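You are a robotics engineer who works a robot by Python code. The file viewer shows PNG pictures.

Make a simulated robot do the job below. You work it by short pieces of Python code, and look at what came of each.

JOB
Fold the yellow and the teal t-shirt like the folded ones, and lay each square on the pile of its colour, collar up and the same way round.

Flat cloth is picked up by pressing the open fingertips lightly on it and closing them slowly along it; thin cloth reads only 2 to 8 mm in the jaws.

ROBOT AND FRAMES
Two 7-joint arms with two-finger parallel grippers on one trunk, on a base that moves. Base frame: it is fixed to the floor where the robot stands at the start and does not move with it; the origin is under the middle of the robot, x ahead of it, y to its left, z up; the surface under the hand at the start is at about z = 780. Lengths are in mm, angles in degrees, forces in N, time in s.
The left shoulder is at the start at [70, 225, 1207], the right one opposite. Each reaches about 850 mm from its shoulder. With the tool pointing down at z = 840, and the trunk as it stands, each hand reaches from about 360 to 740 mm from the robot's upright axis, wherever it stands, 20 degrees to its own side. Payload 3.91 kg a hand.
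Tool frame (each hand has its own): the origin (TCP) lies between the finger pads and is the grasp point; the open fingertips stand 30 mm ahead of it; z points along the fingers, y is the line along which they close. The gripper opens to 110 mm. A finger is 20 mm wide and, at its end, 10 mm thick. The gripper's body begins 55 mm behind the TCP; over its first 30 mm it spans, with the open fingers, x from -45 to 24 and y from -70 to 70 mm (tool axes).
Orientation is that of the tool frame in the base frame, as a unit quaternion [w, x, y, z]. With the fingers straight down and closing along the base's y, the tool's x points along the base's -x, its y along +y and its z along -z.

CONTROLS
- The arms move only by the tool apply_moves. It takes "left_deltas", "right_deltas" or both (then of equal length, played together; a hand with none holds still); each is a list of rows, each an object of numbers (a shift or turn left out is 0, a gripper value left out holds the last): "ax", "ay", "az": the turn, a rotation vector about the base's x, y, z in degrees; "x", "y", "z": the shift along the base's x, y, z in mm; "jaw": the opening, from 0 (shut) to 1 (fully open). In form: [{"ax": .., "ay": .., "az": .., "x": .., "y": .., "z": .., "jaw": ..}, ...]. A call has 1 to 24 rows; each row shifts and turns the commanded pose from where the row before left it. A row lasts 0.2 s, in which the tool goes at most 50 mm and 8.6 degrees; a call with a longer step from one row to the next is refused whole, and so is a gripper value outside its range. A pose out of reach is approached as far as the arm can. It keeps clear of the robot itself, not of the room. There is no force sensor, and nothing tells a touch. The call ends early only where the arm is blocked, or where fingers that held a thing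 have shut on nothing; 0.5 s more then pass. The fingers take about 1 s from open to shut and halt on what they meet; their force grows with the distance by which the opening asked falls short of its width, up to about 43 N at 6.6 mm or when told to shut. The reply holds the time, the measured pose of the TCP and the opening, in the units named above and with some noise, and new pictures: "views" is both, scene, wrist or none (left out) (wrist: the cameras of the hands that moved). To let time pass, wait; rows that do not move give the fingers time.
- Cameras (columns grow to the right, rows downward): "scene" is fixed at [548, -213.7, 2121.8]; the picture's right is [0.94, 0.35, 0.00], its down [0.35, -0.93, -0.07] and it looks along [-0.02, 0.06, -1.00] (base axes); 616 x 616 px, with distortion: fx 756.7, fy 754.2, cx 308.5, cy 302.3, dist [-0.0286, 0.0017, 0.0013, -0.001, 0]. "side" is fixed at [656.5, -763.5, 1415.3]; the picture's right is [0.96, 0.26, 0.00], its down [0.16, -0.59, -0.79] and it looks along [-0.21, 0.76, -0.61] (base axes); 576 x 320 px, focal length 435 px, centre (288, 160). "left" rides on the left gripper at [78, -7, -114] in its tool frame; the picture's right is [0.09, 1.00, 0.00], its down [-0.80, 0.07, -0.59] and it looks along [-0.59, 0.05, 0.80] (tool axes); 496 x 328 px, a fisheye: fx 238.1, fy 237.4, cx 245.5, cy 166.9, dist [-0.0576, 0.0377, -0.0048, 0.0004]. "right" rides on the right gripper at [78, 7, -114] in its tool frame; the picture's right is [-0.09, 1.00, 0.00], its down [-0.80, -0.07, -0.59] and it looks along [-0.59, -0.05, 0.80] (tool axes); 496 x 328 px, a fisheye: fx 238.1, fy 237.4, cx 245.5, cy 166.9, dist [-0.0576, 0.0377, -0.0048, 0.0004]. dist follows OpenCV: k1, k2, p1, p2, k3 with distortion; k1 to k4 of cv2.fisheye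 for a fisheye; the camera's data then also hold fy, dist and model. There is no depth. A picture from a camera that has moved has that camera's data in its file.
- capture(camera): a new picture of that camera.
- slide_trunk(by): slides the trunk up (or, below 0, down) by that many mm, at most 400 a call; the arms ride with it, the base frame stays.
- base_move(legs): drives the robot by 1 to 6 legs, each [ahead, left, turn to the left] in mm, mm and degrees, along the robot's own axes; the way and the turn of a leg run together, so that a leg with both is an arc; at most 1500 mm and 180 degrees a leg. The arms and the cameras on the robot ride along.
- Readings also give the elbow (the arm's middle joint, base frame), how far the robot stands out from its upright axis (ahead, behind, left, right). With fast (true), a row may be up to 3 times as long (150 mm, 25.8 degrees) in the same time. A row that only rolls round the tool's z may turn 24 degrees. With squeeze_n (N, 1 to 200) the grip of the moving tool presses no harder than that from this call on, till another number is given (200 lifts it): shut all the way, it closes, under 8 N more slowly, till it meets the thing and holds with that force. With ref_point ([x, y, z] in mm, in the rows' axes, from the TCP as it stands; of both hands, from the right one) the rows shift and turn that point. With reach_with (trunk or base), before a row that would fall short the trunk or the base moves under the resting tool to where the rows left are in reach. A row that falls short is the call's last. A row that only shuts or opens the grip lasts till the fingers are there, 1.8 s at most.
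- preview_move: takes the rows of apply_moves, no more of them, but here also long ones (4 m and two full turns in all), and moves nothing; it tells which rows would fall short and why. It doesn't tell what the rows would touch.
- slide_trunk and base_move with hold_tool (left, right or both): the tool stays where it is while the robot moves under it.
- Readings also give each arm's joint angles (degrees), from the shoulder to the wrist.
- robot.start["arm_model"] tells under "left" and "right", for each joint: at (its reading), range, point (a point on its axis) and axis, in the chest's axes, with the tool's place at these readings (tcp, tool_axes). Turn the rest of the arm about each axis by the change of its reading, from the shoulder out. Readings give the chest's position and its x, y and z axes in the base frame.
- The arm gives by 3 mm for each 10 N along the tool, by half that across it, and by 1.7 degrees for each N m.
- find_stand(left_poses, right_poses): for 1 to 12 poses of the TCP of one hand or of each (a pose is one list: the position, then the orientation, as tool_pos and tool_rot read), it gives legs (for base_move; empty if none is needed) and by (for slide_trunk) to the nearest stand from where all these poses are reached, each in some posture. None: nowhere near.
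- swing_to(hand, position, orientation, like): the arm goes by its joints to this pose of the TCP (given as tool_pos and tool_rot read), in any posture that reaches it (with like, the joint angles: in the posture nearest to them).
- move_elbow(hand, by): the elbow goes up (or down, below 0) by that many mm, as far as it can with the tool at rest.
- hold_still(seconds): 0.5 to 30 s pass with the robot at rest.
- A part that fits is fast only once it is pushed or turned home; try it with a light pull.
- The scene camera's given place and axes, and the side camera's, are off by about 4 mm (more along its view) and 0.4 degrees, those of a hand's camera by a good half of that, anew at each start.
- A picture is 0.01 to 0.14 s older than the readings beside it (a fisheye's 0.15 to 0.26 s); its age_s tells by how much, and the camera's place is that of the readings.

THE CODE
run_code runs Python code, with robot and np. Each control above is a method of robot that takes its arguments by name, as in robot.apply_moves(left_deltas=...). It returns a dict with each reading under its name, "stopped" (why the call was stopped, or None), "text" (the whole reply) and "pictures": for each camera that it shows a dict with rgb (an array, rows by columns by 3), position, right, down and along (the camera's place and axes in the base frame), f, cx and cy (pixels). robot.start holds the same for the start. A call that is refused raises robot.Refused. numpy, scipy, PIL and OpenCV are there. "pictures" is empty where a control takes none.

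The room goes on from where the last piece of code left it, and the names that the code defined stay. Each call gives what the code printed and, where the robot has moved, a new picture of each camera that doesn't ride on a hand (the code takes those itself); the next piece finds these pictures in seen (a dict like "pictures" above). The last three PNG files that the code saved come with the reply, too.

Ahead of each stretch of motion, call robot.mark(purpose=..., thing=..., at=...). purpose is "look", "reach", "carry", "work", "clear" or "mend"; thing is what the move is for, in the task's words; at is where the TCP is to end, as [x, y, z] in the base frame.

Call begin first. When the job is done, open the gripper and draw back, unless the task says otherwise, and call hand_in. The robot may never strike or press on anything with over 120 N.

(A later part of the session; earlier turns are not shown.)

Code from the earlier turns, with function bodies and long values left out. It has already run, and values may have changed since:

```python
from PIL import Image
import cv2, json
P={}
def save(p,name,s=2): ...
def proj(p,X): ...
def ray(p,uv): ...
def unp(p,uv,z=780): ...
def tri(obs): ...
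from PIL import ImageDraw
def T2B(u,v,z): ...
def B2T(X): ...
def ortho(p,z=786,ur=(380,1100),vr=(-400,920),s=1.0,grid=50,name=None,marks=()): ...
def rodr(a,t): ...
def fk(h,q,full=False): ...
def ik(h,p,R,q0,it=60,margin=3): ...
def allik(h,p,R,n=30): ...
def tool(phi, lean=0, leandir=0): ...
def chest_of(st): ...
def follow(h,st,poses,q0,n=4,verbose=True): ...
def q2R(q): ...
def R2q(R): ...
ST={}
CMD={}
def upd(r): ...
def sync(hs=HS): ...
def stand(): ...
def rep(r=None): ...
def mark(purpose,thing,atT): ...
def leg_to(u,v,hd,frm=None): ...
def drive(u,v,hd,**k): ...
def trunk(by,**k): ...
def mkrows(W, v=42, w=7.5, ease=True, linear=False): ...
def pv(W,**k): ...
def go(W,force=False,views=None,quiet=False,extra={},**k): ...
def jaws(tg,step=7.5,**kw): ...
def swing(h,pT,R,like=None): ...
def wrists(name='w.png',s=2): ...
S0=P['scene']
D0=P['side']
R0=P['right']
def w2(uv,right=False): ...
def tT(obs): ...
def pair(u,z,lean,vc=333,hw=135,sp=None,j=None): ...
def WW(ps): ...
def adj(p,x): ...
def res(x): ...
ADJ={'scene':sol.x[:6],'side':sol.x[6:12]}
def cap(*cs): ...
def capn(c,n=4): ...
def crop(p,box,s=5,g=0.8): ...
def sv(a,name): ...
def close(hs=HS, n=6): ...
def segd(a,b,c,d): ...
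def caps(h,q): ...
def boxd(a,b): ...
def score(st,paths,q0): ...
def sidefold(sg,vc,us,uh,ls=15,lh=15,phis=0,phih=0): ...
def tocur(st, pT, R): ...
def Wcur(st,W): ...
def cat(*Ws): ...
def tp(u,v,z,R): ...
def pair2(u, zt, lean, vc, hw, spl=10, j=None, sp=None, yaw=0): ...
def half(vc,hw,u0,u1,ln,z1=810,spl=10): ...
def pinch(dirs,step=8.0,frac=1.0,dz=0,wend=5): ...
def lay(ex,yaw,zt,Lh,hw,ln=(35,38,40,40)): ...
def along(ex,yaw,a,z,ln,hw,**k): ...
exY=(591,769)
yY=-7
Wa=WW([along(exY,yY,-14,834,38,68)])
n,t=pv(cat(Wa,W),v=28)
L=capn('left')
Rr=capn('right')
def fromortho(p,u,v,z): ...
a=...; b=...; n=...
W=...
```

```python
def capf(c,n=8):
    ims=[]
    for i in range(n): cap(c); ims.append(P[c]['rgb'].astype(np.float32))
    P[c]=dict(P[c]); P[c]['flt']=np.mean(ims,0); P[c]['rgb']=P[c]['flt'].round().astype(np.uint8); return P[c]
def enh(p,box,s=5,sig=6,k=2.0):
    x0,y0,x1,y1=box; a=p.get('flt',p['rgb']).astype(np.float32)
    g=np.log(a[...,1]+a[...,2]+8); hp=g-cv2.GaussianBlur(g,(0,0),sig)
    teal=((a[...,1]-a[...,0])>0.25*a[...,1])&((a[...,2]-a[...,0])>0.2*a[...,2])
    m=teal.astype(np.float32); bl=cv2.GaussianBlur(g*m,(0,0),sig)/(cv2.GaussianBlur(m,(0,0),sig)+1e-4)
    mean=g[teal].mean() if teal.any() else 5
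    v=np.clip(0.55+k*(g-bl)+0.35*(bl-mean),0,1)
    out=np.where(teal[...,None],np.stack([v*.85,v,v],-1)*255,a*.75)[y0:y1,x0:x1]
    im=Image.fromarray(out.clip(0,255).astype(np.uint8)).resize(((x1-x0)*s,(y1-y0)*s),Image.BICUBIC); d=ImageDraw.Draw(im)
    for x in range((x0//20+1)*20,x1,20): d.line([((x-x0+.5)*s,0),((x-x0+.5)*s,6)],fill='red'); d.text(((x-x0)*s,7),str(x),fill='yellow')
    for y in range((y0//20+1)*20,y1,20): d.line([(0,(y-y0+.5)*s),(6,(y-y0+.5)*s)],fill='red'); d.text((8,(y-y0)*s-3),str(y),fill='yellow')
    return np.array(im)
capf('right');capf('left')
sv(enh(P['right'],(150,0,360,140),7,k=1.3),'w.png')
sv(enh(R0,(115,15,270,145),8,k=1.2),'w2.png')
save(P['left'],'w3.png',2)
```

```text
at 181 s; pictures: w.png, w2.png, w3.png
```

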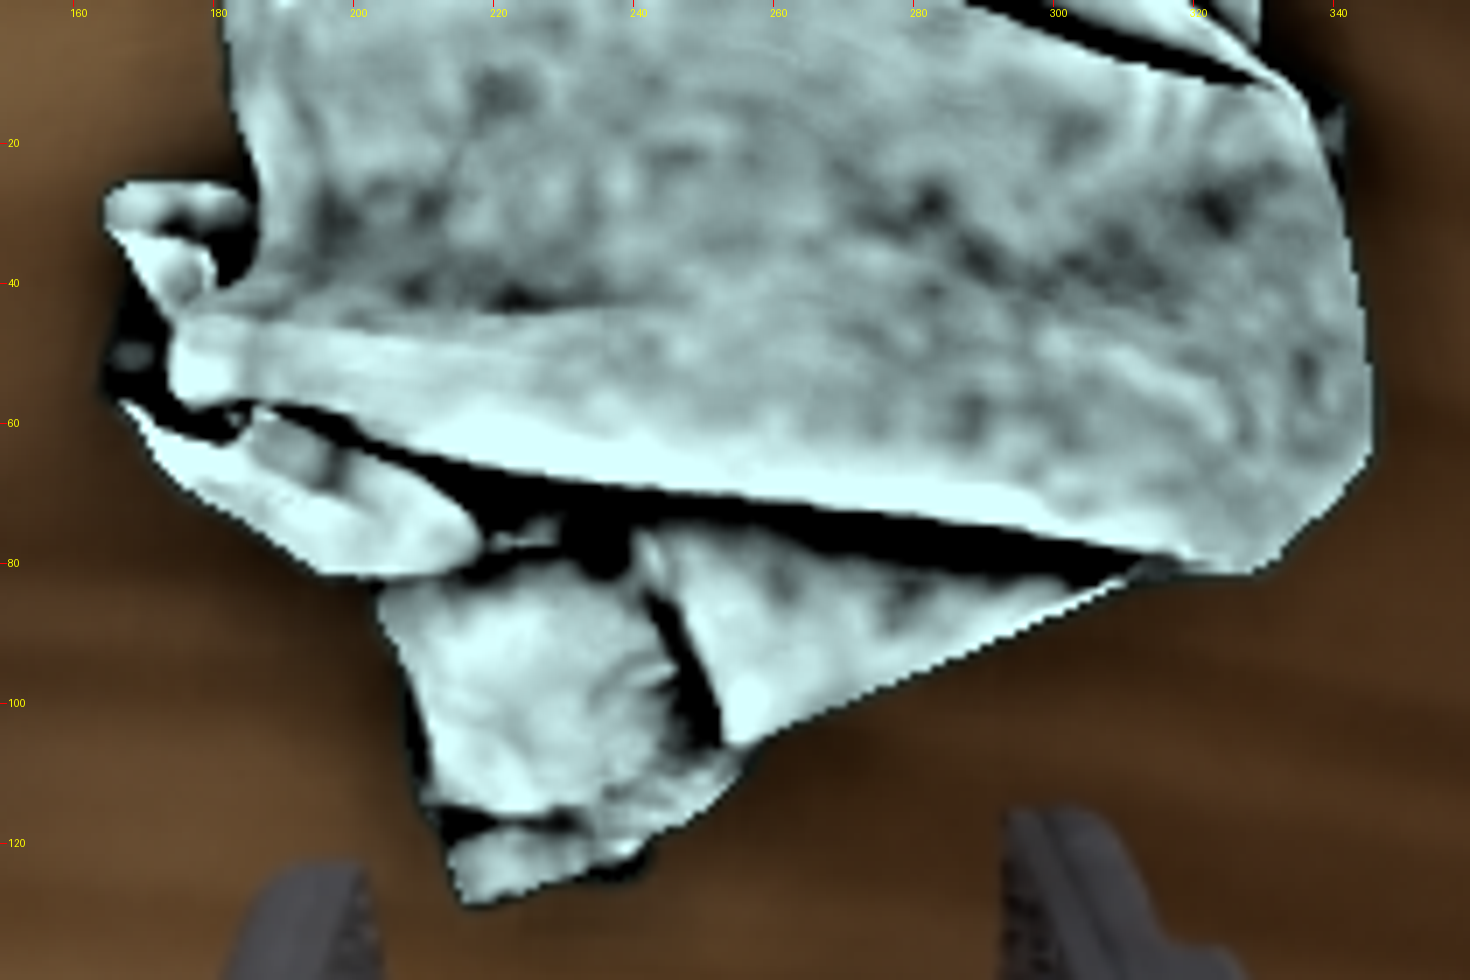

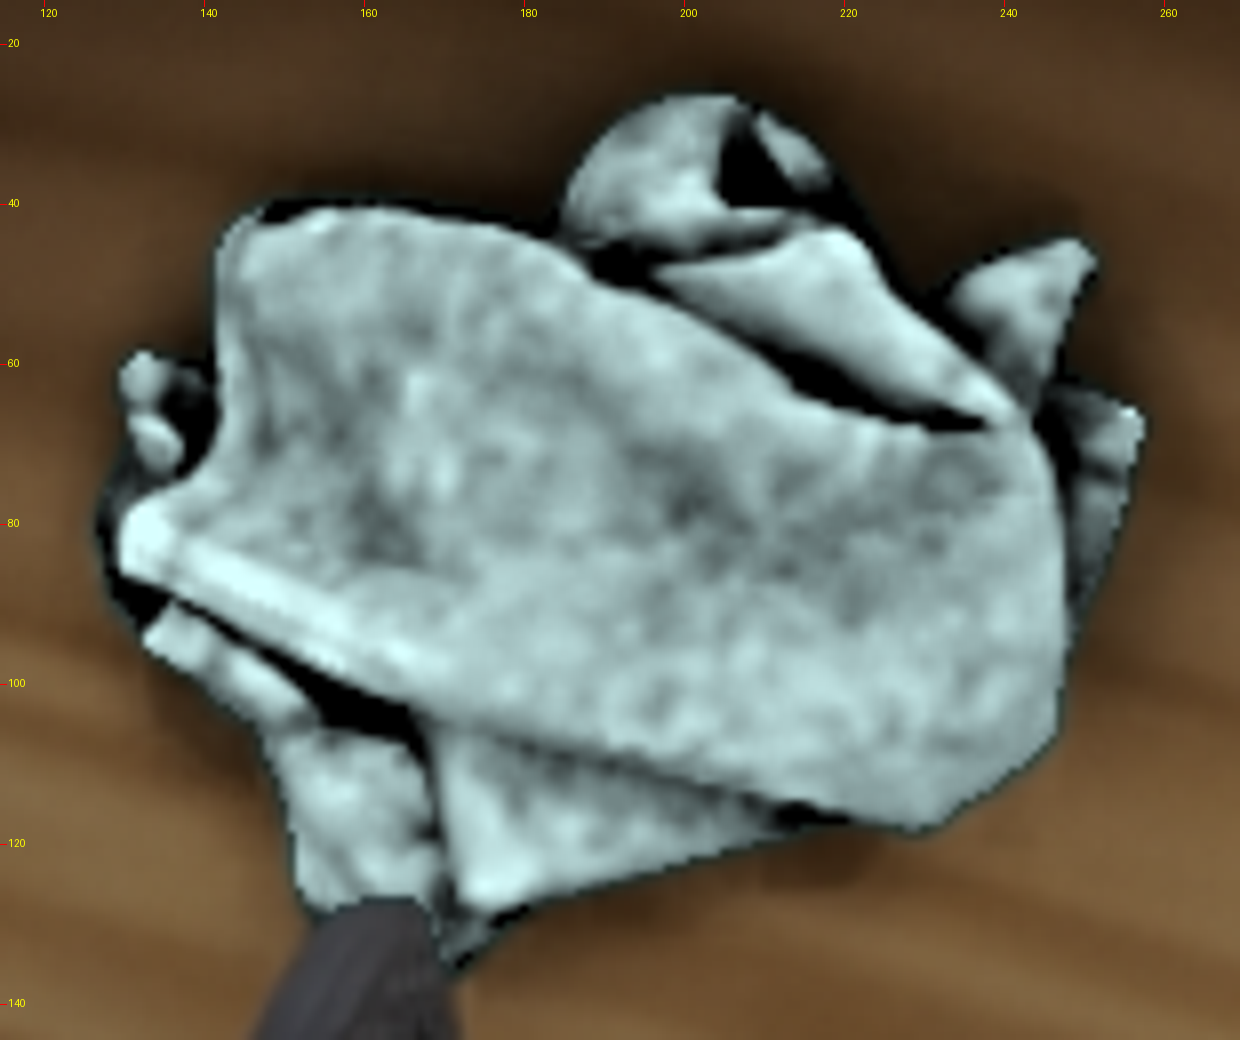

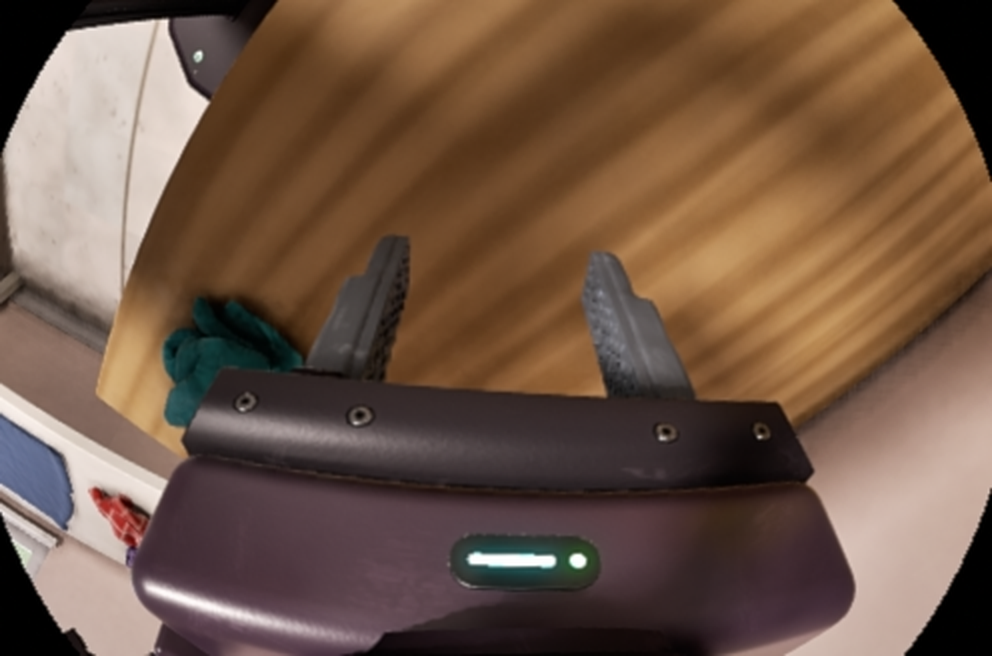

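```python
Rr=P['right'];D=adj(D0,ADJ['side']);S=adj(S0,ADJ['scene'])
print(tT([(Rr,(174,51)),(R0,(130,82)),(D,(208,315))]))
print(tT([(Rr,(174,51)),(D,(208,315))]),tT([(Rr,(200,50)),(D,(222,297))]),tT([(Rr,(235,48)),(D,(238,277))]))
sv(crop(D,(170,230,310,320),10),'side.png')
a=ortho(Rr,835,ur=(480,720),vr=(-300,-20),s=3.2,grid=20);b=ortho(S,835,ur=(480,720),vr=(-300,-20),s=3.2,grid=20)
sv(np.hstack([a,b]),'o1.png')
```

```text
(array([ 578.8, -226.6,  836.4]), [array([-0.4, -1. ]), array([0.3, 0.9]), array([-0.3,  0.2])])
(array([ 579.6, -226.2,  837.2]), [array([-0.2, -0.2]), array([ 0.2, -0. ])]) (array([ 578.1, -196.4,  846.6]), [array([0.8, 0.7]), array([-0.7,  0.1])]) (array([ 575.1, -160.8,  854.6]), [array([3. , 2.5]), array([-2.3,  0.6])])
at 181 s; pictures: side.png, o1.png
```

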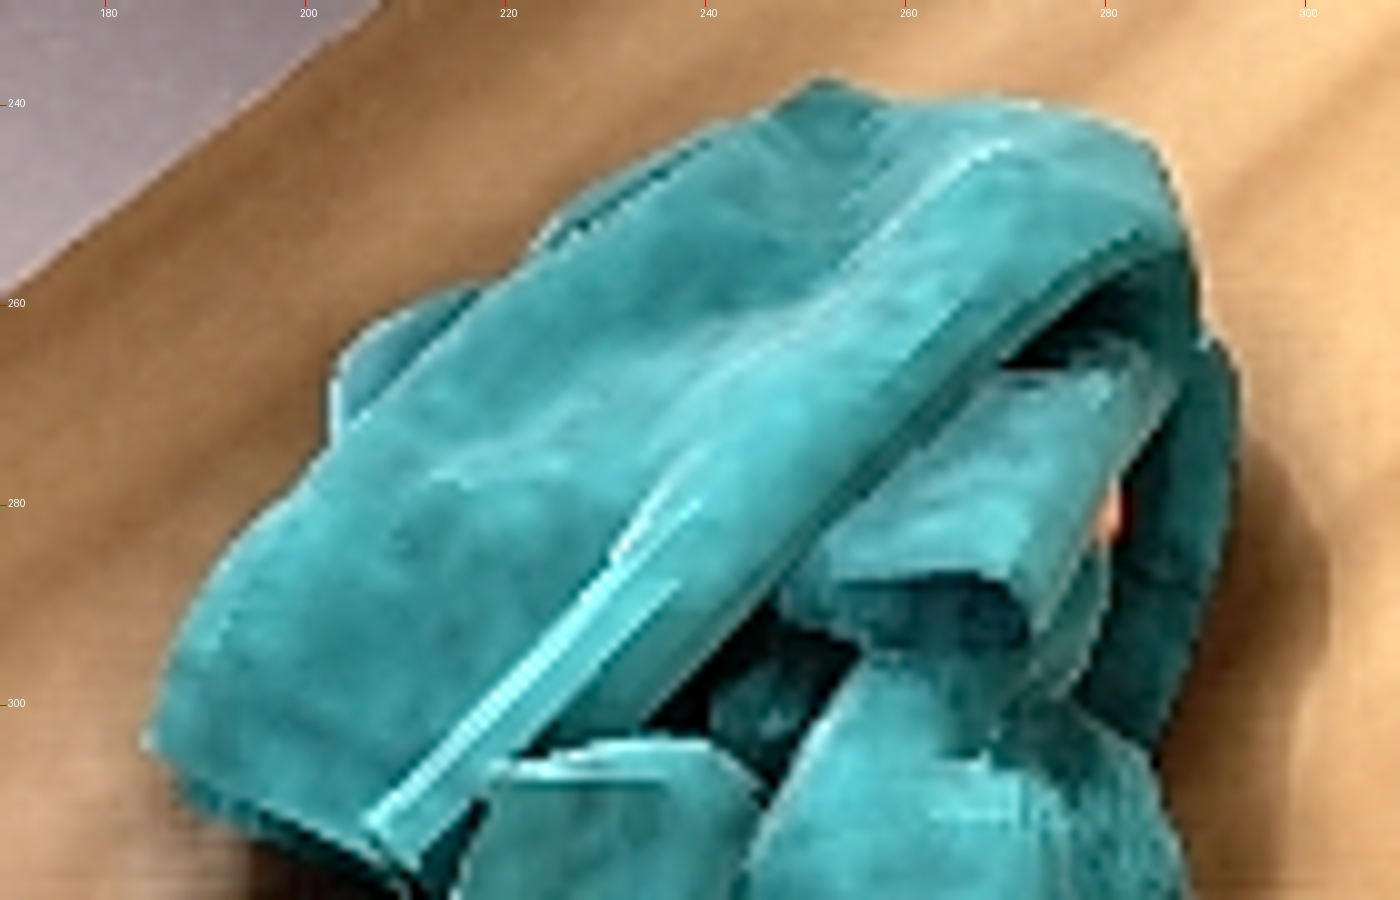

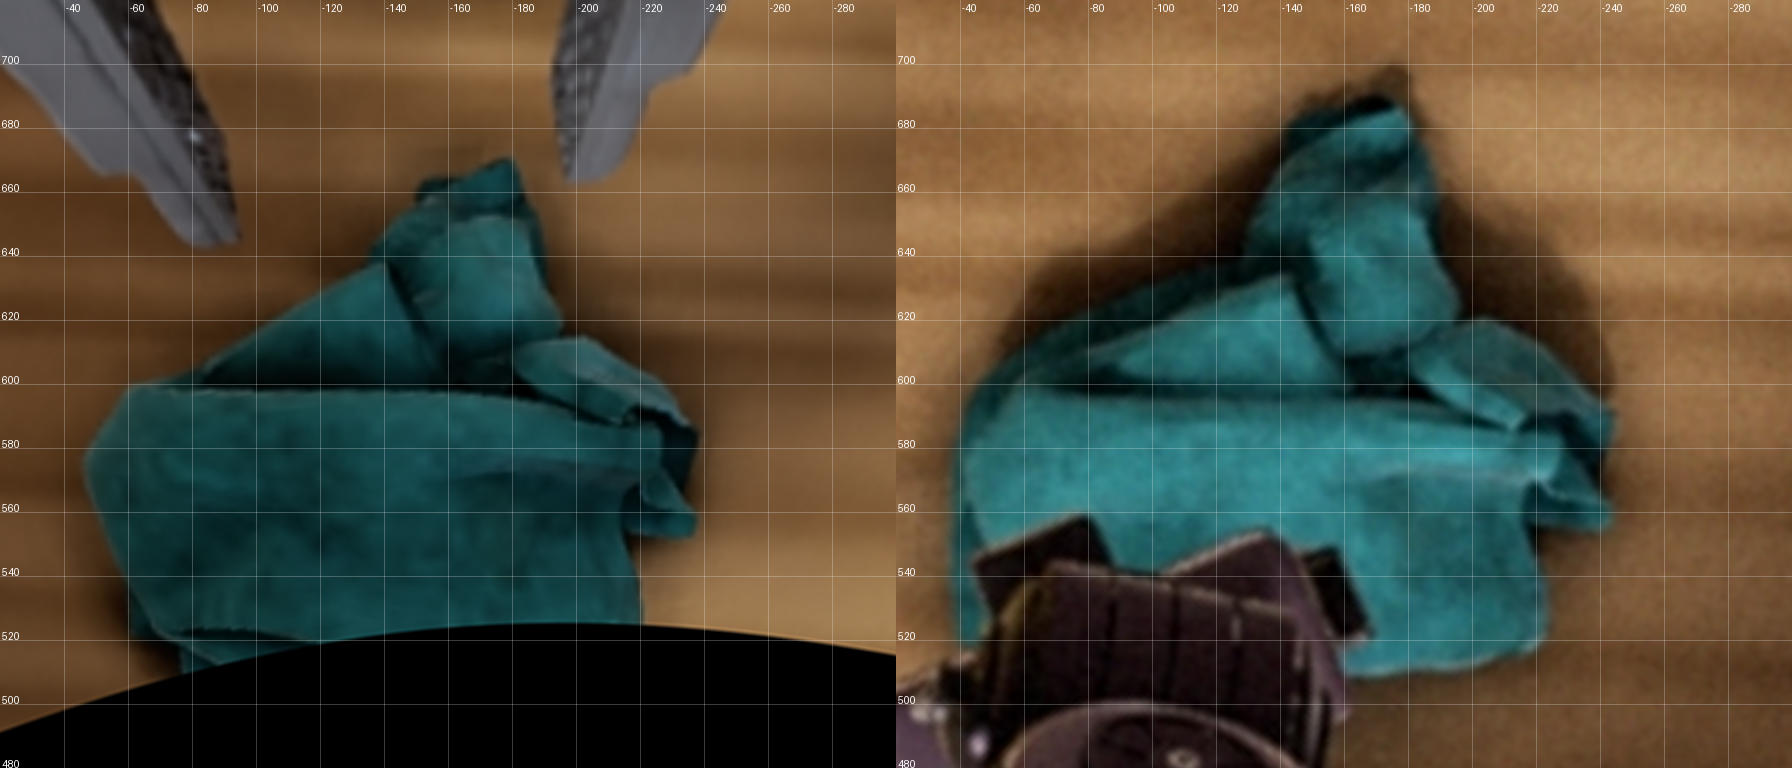

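```python
mark('reach','teal t-shirt',(577,-211,858))
W={'right':[((585,-205,915),tool(255),32),((577,-211,880),tool(270),32),((577,-211,858),None,32,15)]}
r=go(W); cap('right'); a=P['right']['rgb'].copy()
r=pinch({'right':None},step=11); cap('right','side')
save(np.vstack([a,P['right']['rgb']]),'w.png',2); sv(crop(P['side'],(150,200,310,320),8),'side.png')
```

```text
14 rows
left at [599.8 198.8 980.7] err [-0.2 -1.2  0.7] w 60.5 q [ 118   35 -115  119  -72   17  122]
right at [ 577.1 -212.9  858. ] err [ 0.1 -1.9  0. ] w 32.4 q [ 106   65 -127  119  -67   -4   51]
stand (np.float64(194.1), np.float64(75.7), np.float64(0.2), 0.2) t 183.8
left at [599.9 198.9 980.8] err [-0.1 -1.1  0.8] w 60.5 q [ 118   35 -115  119  -72   17  121]
right at [ 576.4 -212.1  858.7] err [-0.6 -1.1  0.7] w 3.1 q [ 106   65 -127  120  -68   -5   52]
stand (np.float64(194.1), np.float64(75.7), np.float64(0.2), 0.2) t 190.1
at 190 s; pictures: scene, side, w.png, side.png
```

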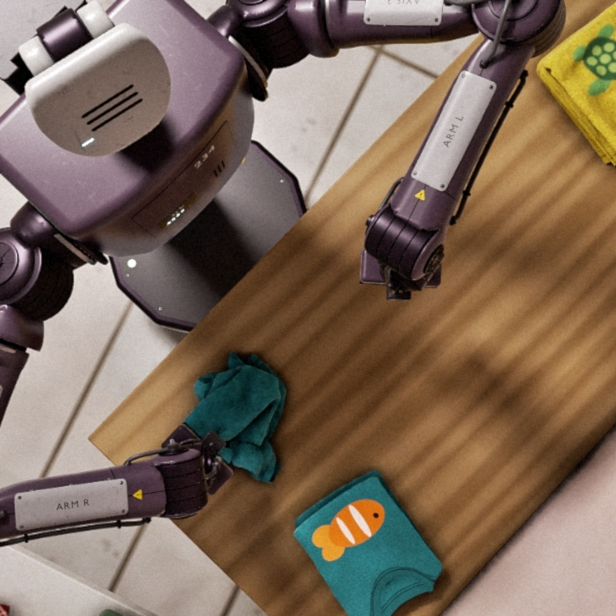

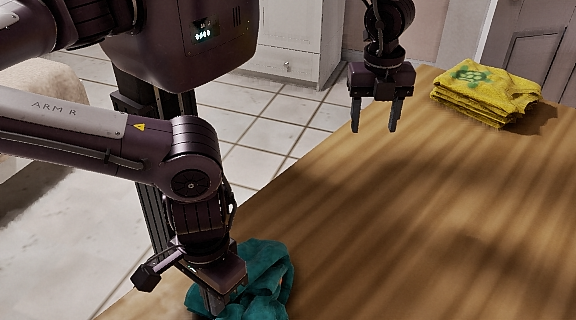

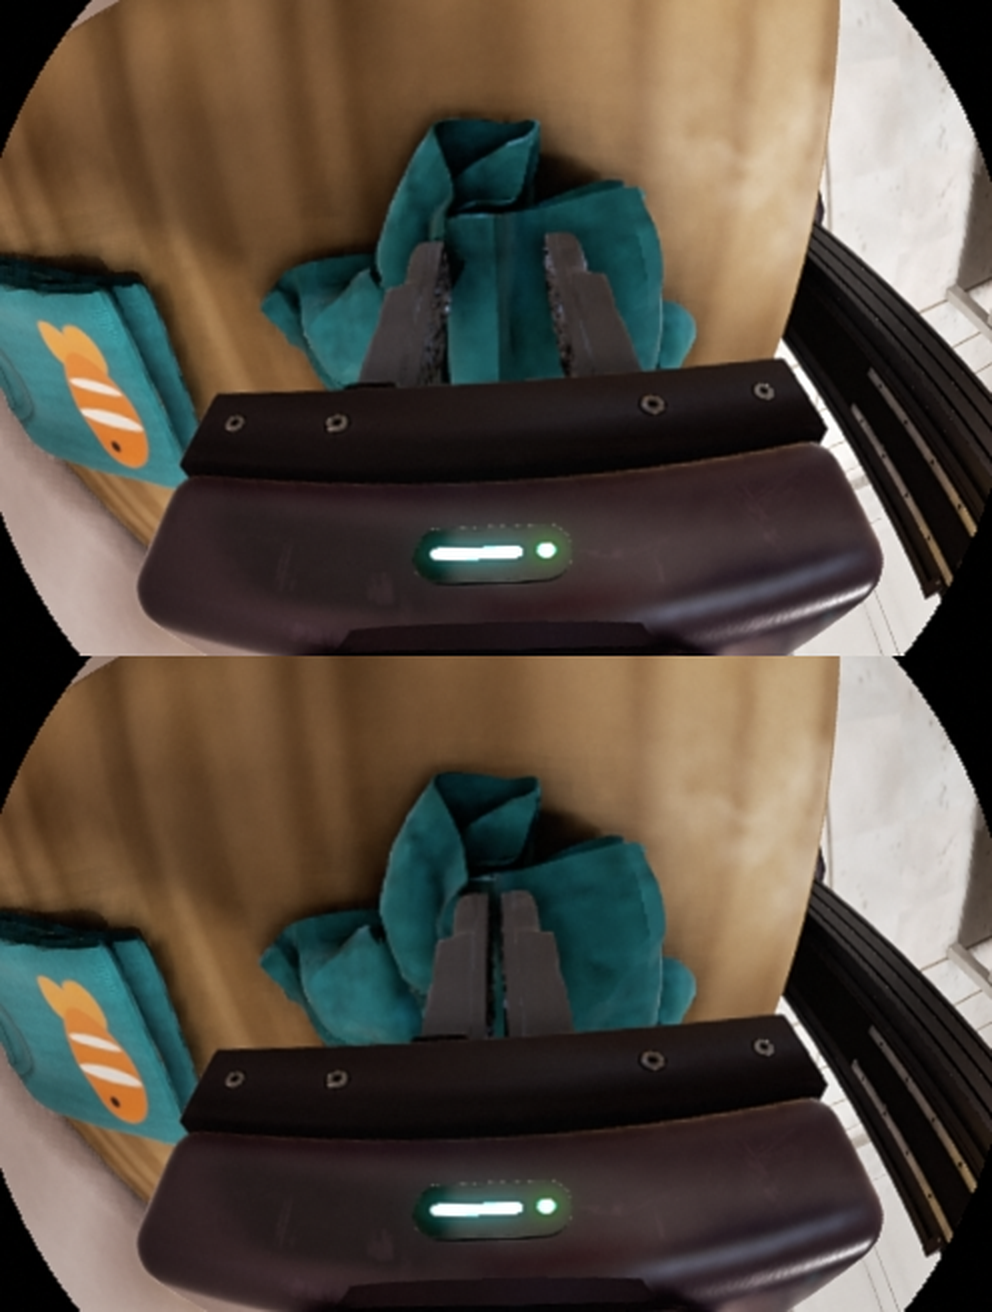

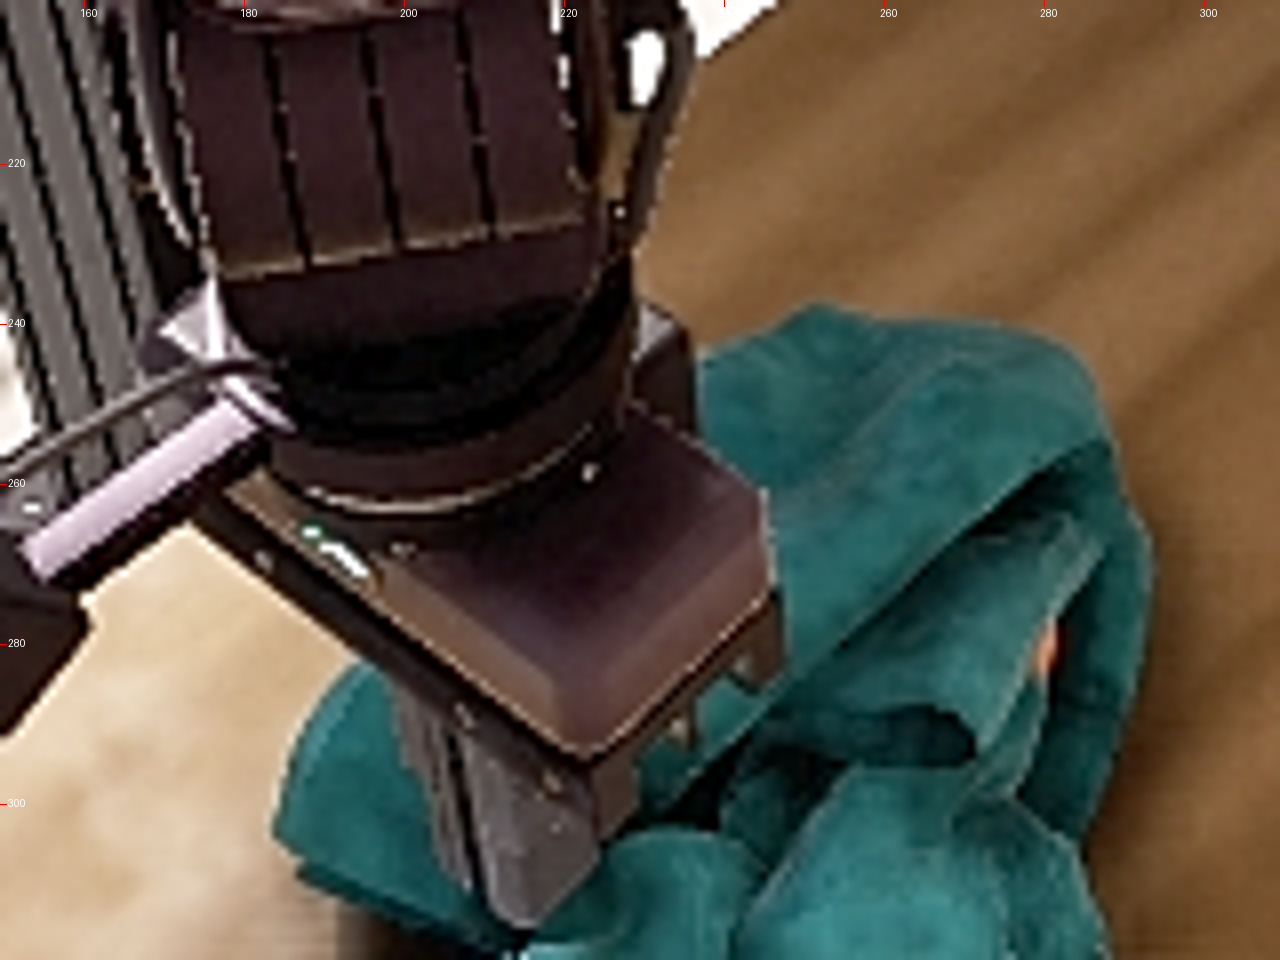

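```python
def ori(zd,xd):
    z=T2B(*zd); z=z/np.linalg.norm(z); x=T2B(*xd); x=x-z*(x@z); x/=np.linalg.norm(x); return np.stack([x,np.cross(z,x),z],1)
mark('work','teal t-shirt',(640,-40,1330))
W={'right':[((577,-205,920),None,None,22),((585,-160,1080),tool(270,20)),((610,-90,1240),tool(270,50)),((640,-40,1335),tool(270,65))],
   'left':[((600,205,985),),((600,235,1000),tool(140,20,270)),((590,265,1020),tool(155,45,270),70),((580,290,1040),ori((0.1,-1,-0.35),(-1,0,0)),80)]}
print(pv(W,v=35))
r=go(W,v=35)
for c in('left','right','side','scene'): capf(c,4)
wrists(); save(P['side'],'side.png',3)
```

```text
(19, 'every row is in reach')
19 rows
left at [ 580.1  287.8 1041.3] err [ 0.1 -2.2  1.3] w 80.3 q [ 109   96 -119  122  -34   50  140]
right at [ 639.9  -41.8 1335.2] err [-0.1 -1.8  0.2] w 2.7 q [ 162   39 -101  128  -82    0   88]
stand (np.float64(194.1), np.float64(75.7), np.float64(0.2), 0.9) t 195.3
at 197 s; pictures: scene, side, w.png, side.png
```

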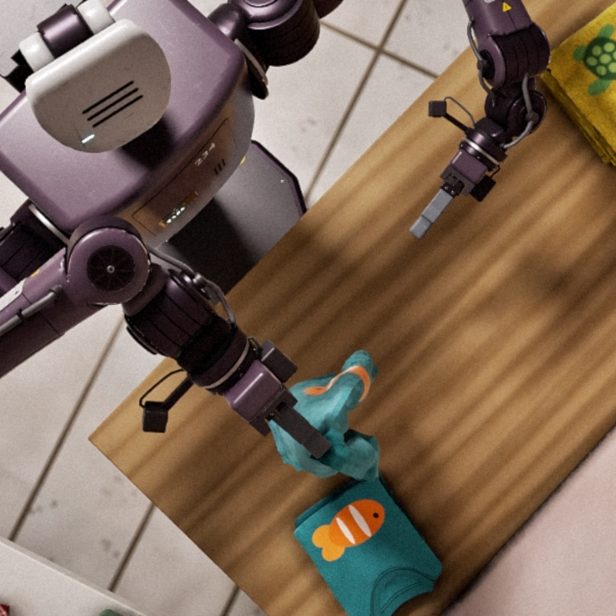

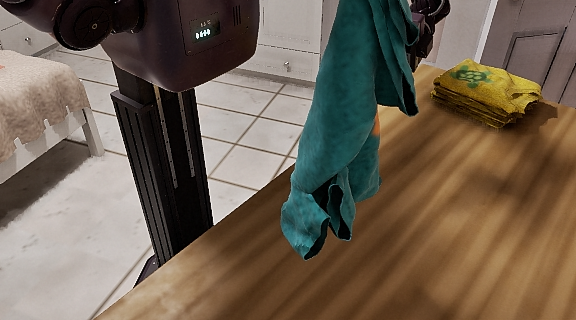

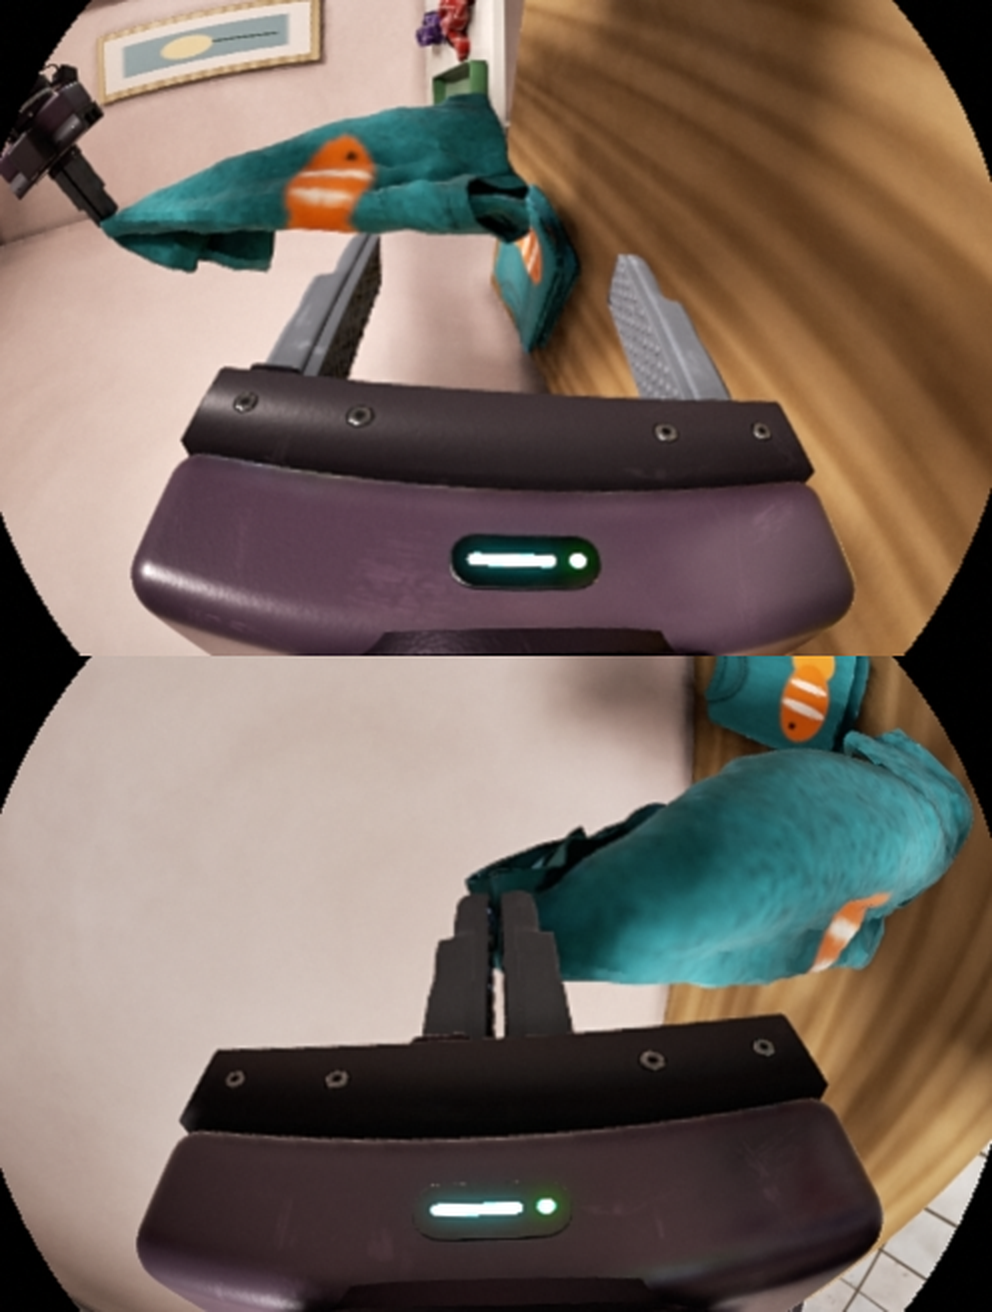

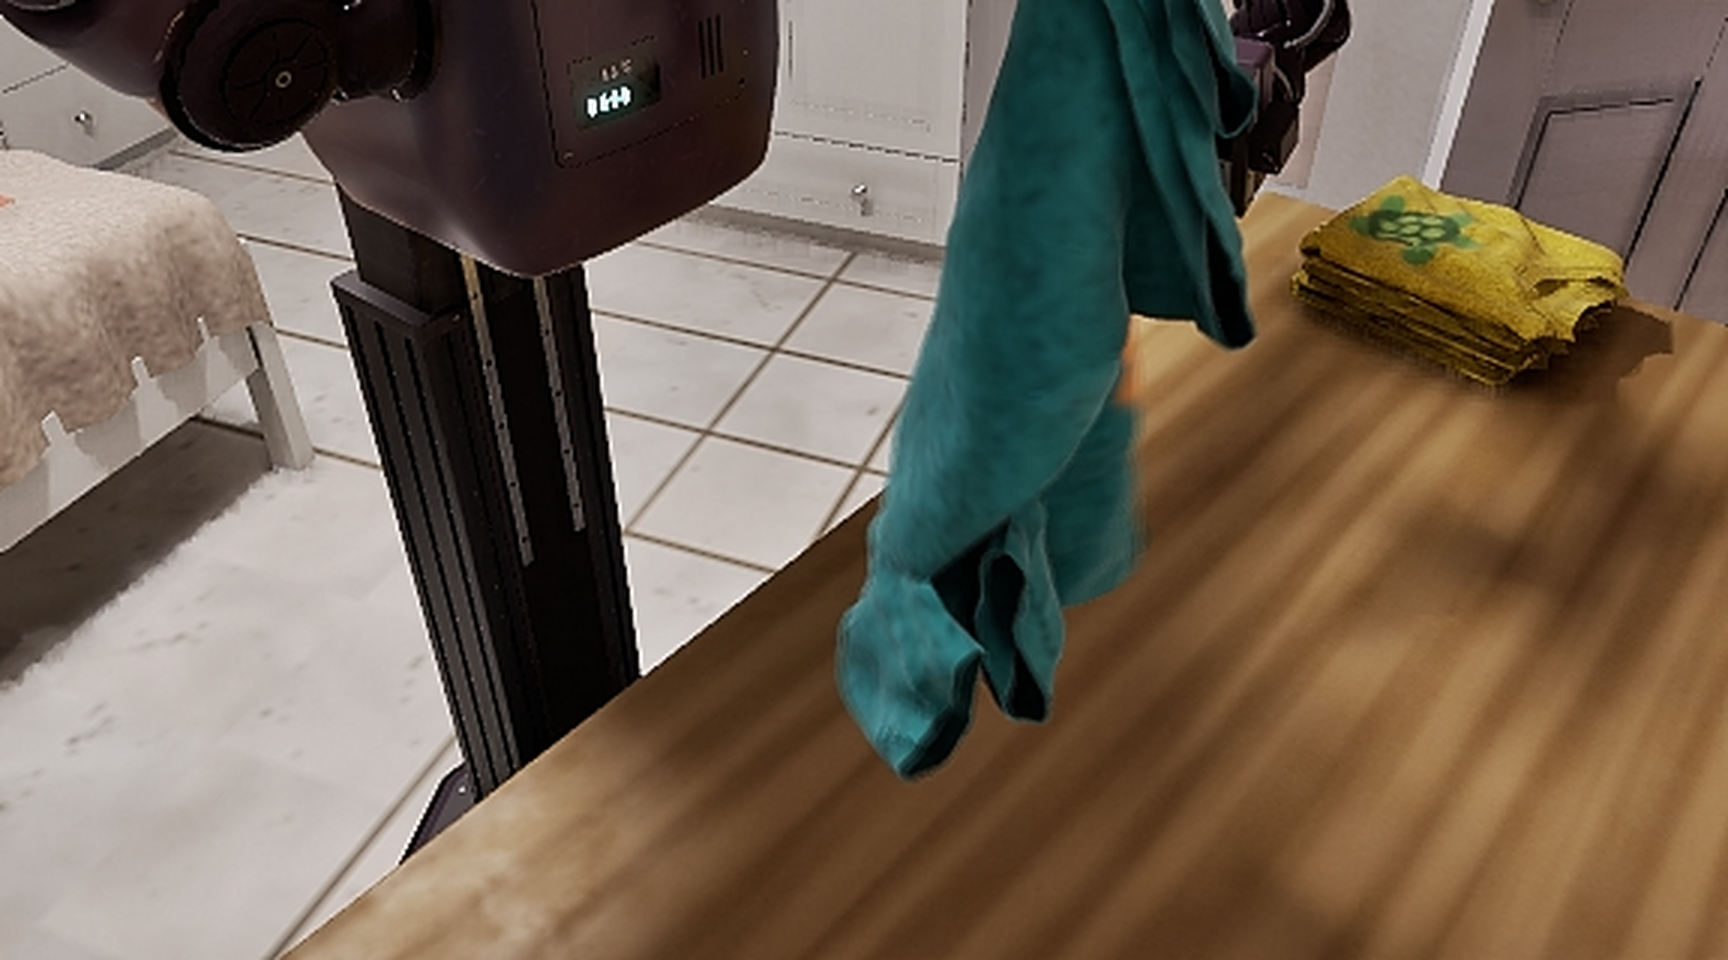

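```python
rep()
cap('scene','side','left','right')
save(P['side'],'a.png',2)
save(P['left'],'b.png',2.5)
save(P['scene'],'c.png',1.6)
import inspect
print(CMD, ST)
```

```text
left at [ 580.1  287.8 1041.3] err [ 0.1 -2.2  1.3] w 80.3 q [ 109   96 -119  122  -34   50  140]
right at [ 639.9  -41.8 1335.2] err [-0.1 -1.8  0.2] w 2.7 q [ 162   39 -101  128  -82    0   88]
stand (np.float64(194.1), np.float64(75.7), np.float64(0.2), 0.9) t 195.3
Traceback (most recent call last):
  File "code69", line 4, in <module>
    save(P['left'],'b.png',2.5)
    ~~~~^^^^^^^^^^^^^^^^^^^^^^^
  File "code1", line 14, in save
    im=im.resize((im.width*s,im.height*s),Image.LANCZOS); im.save(name)
TypeError: 'float' object cannot be interpreted as an integer
at 199 s; pictures: a.png
```

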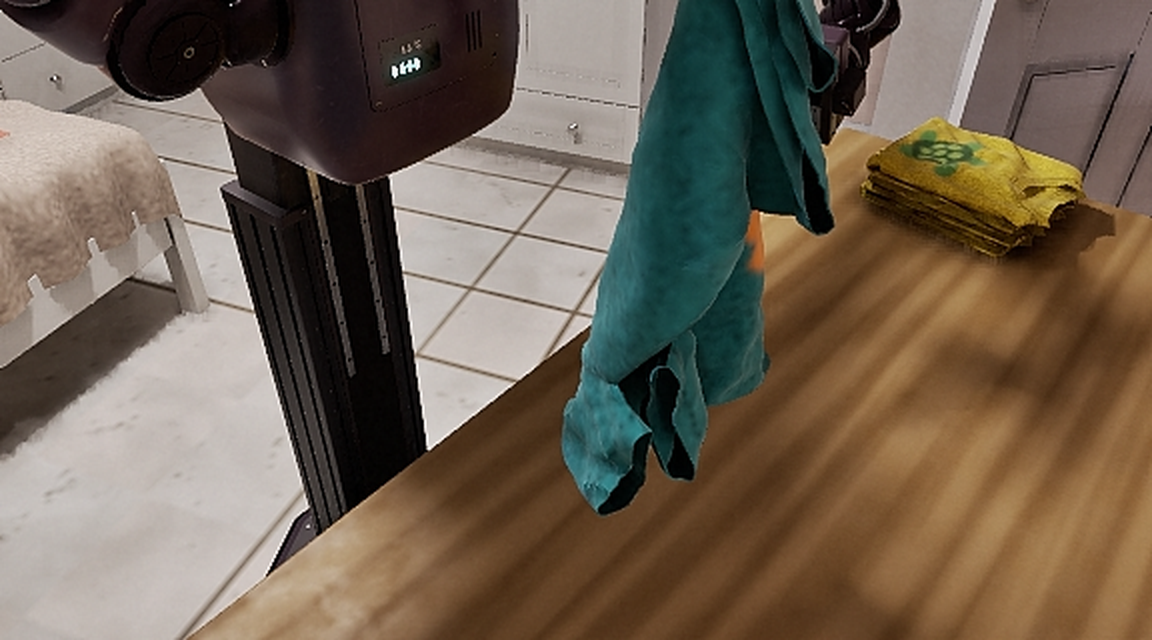

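```python
save(P['left'],'a.png',3)
save(P['right'],'b.png',2)
save(P['scene'],'c.png',2)
```

```text
at 199 s; pictures: a.png, b.png, c.png
```

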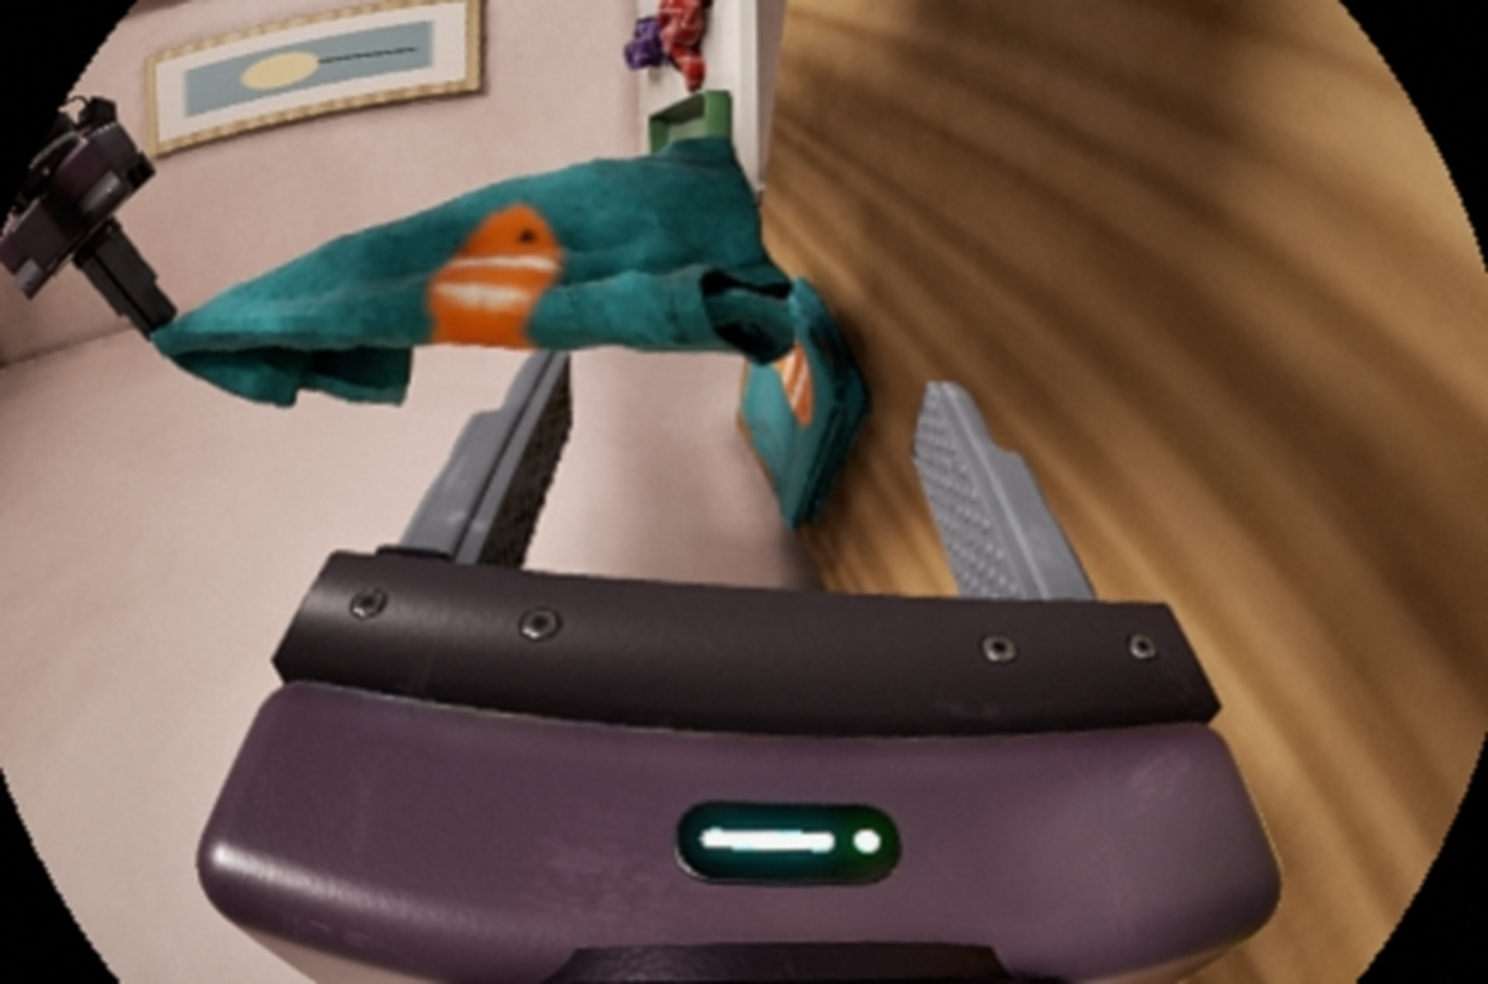

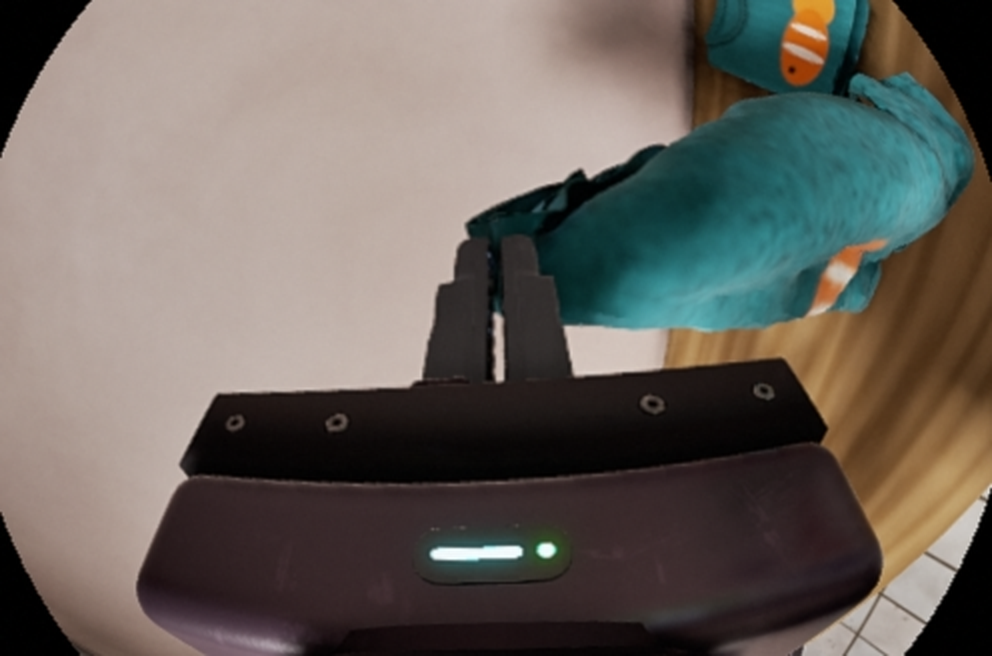

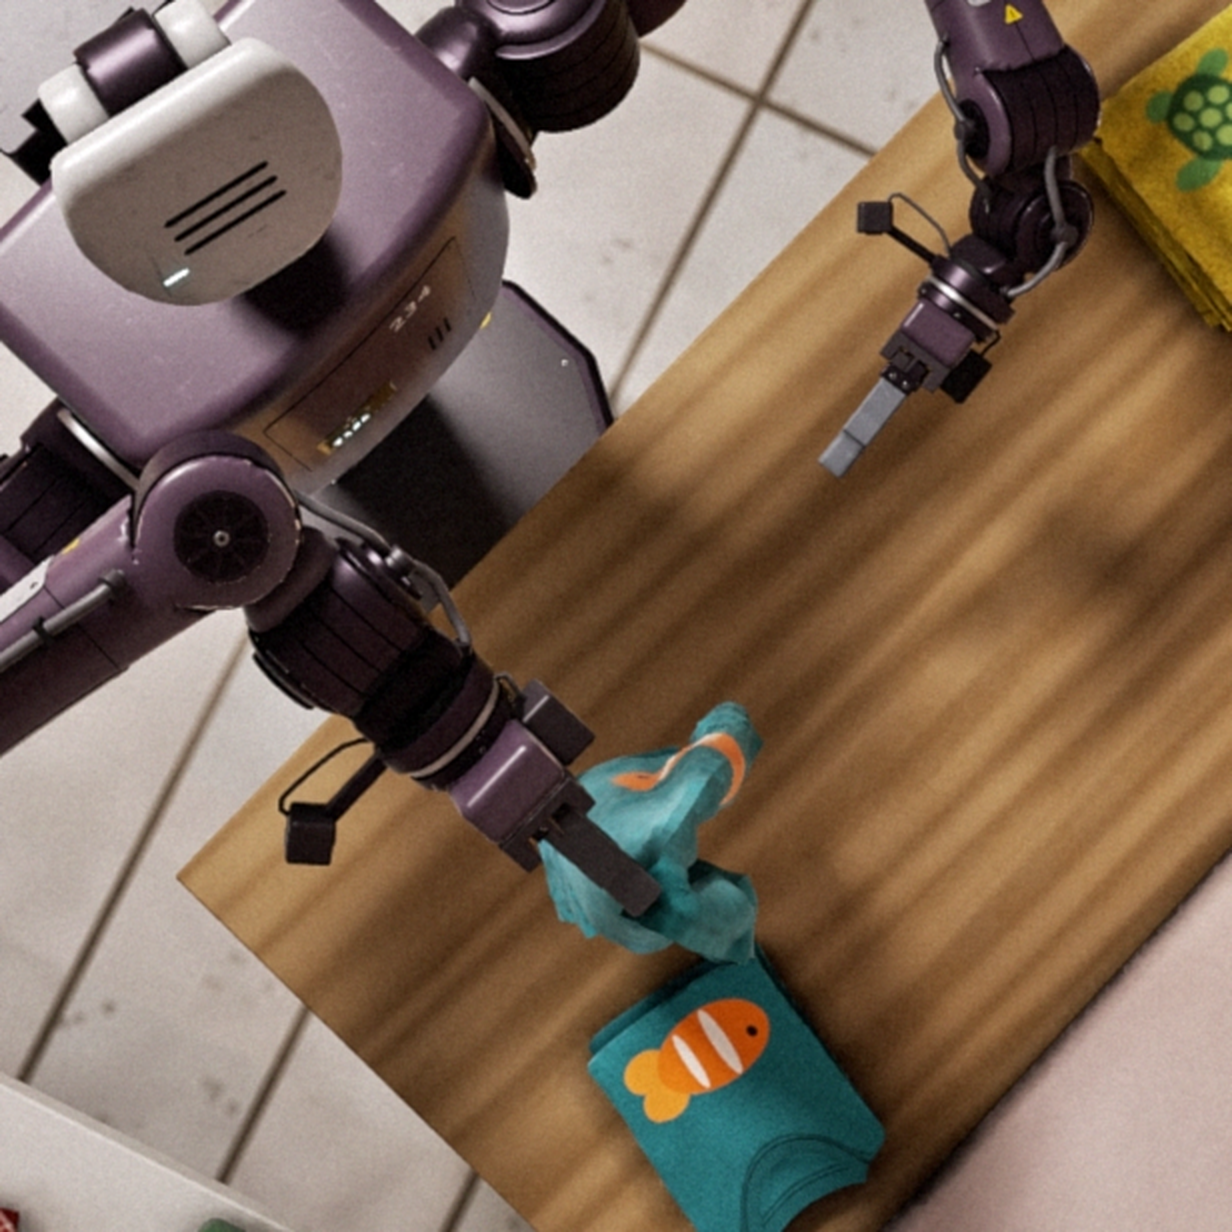

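```python
for c in ['scene','side','left','right']: P[c]=capf(c,6) or P[c]
try:
    a=enh(P['side'],(350,0,440,140),7)
    print(type(a))
except Exception as e: print(e)
sv(crop(P['side'],(340,0,440,140),7,0.6),'a.png')
sv(crop(P['scene'],(260,335,400,495),6,0.7),'b.png')
sv(crop(P['left'],(40,70,200,150),8,0.55),'c.png')
print(tT([(P['side'],(412,116)),(P['left'],(134.5,134.5))]))
print(tT([(P['side'],(412,116)),(P['scene'],(373,480))]))
print(tT([(P['left'],(134.5,134.5)),(P['scene'],(373,480))]))
```

```text
<class 'numpy.ndarray'>
(array([ 753.2,  -29. , 1154.4]), [array([ 0.2, -0.1]), array([ 0. , -0.1])])
(array([ 755.8,  -36.1, 1158.8]), [array([ 0.2, -0. ]), array([-0.1,  0. ])])
(array([ 757.1,  -35.9, 1155.5]), [array([ 0. , -0.3]), array([0.5, 0.2])])
at 199 s; pictures: a.png, b.png, c.png
```

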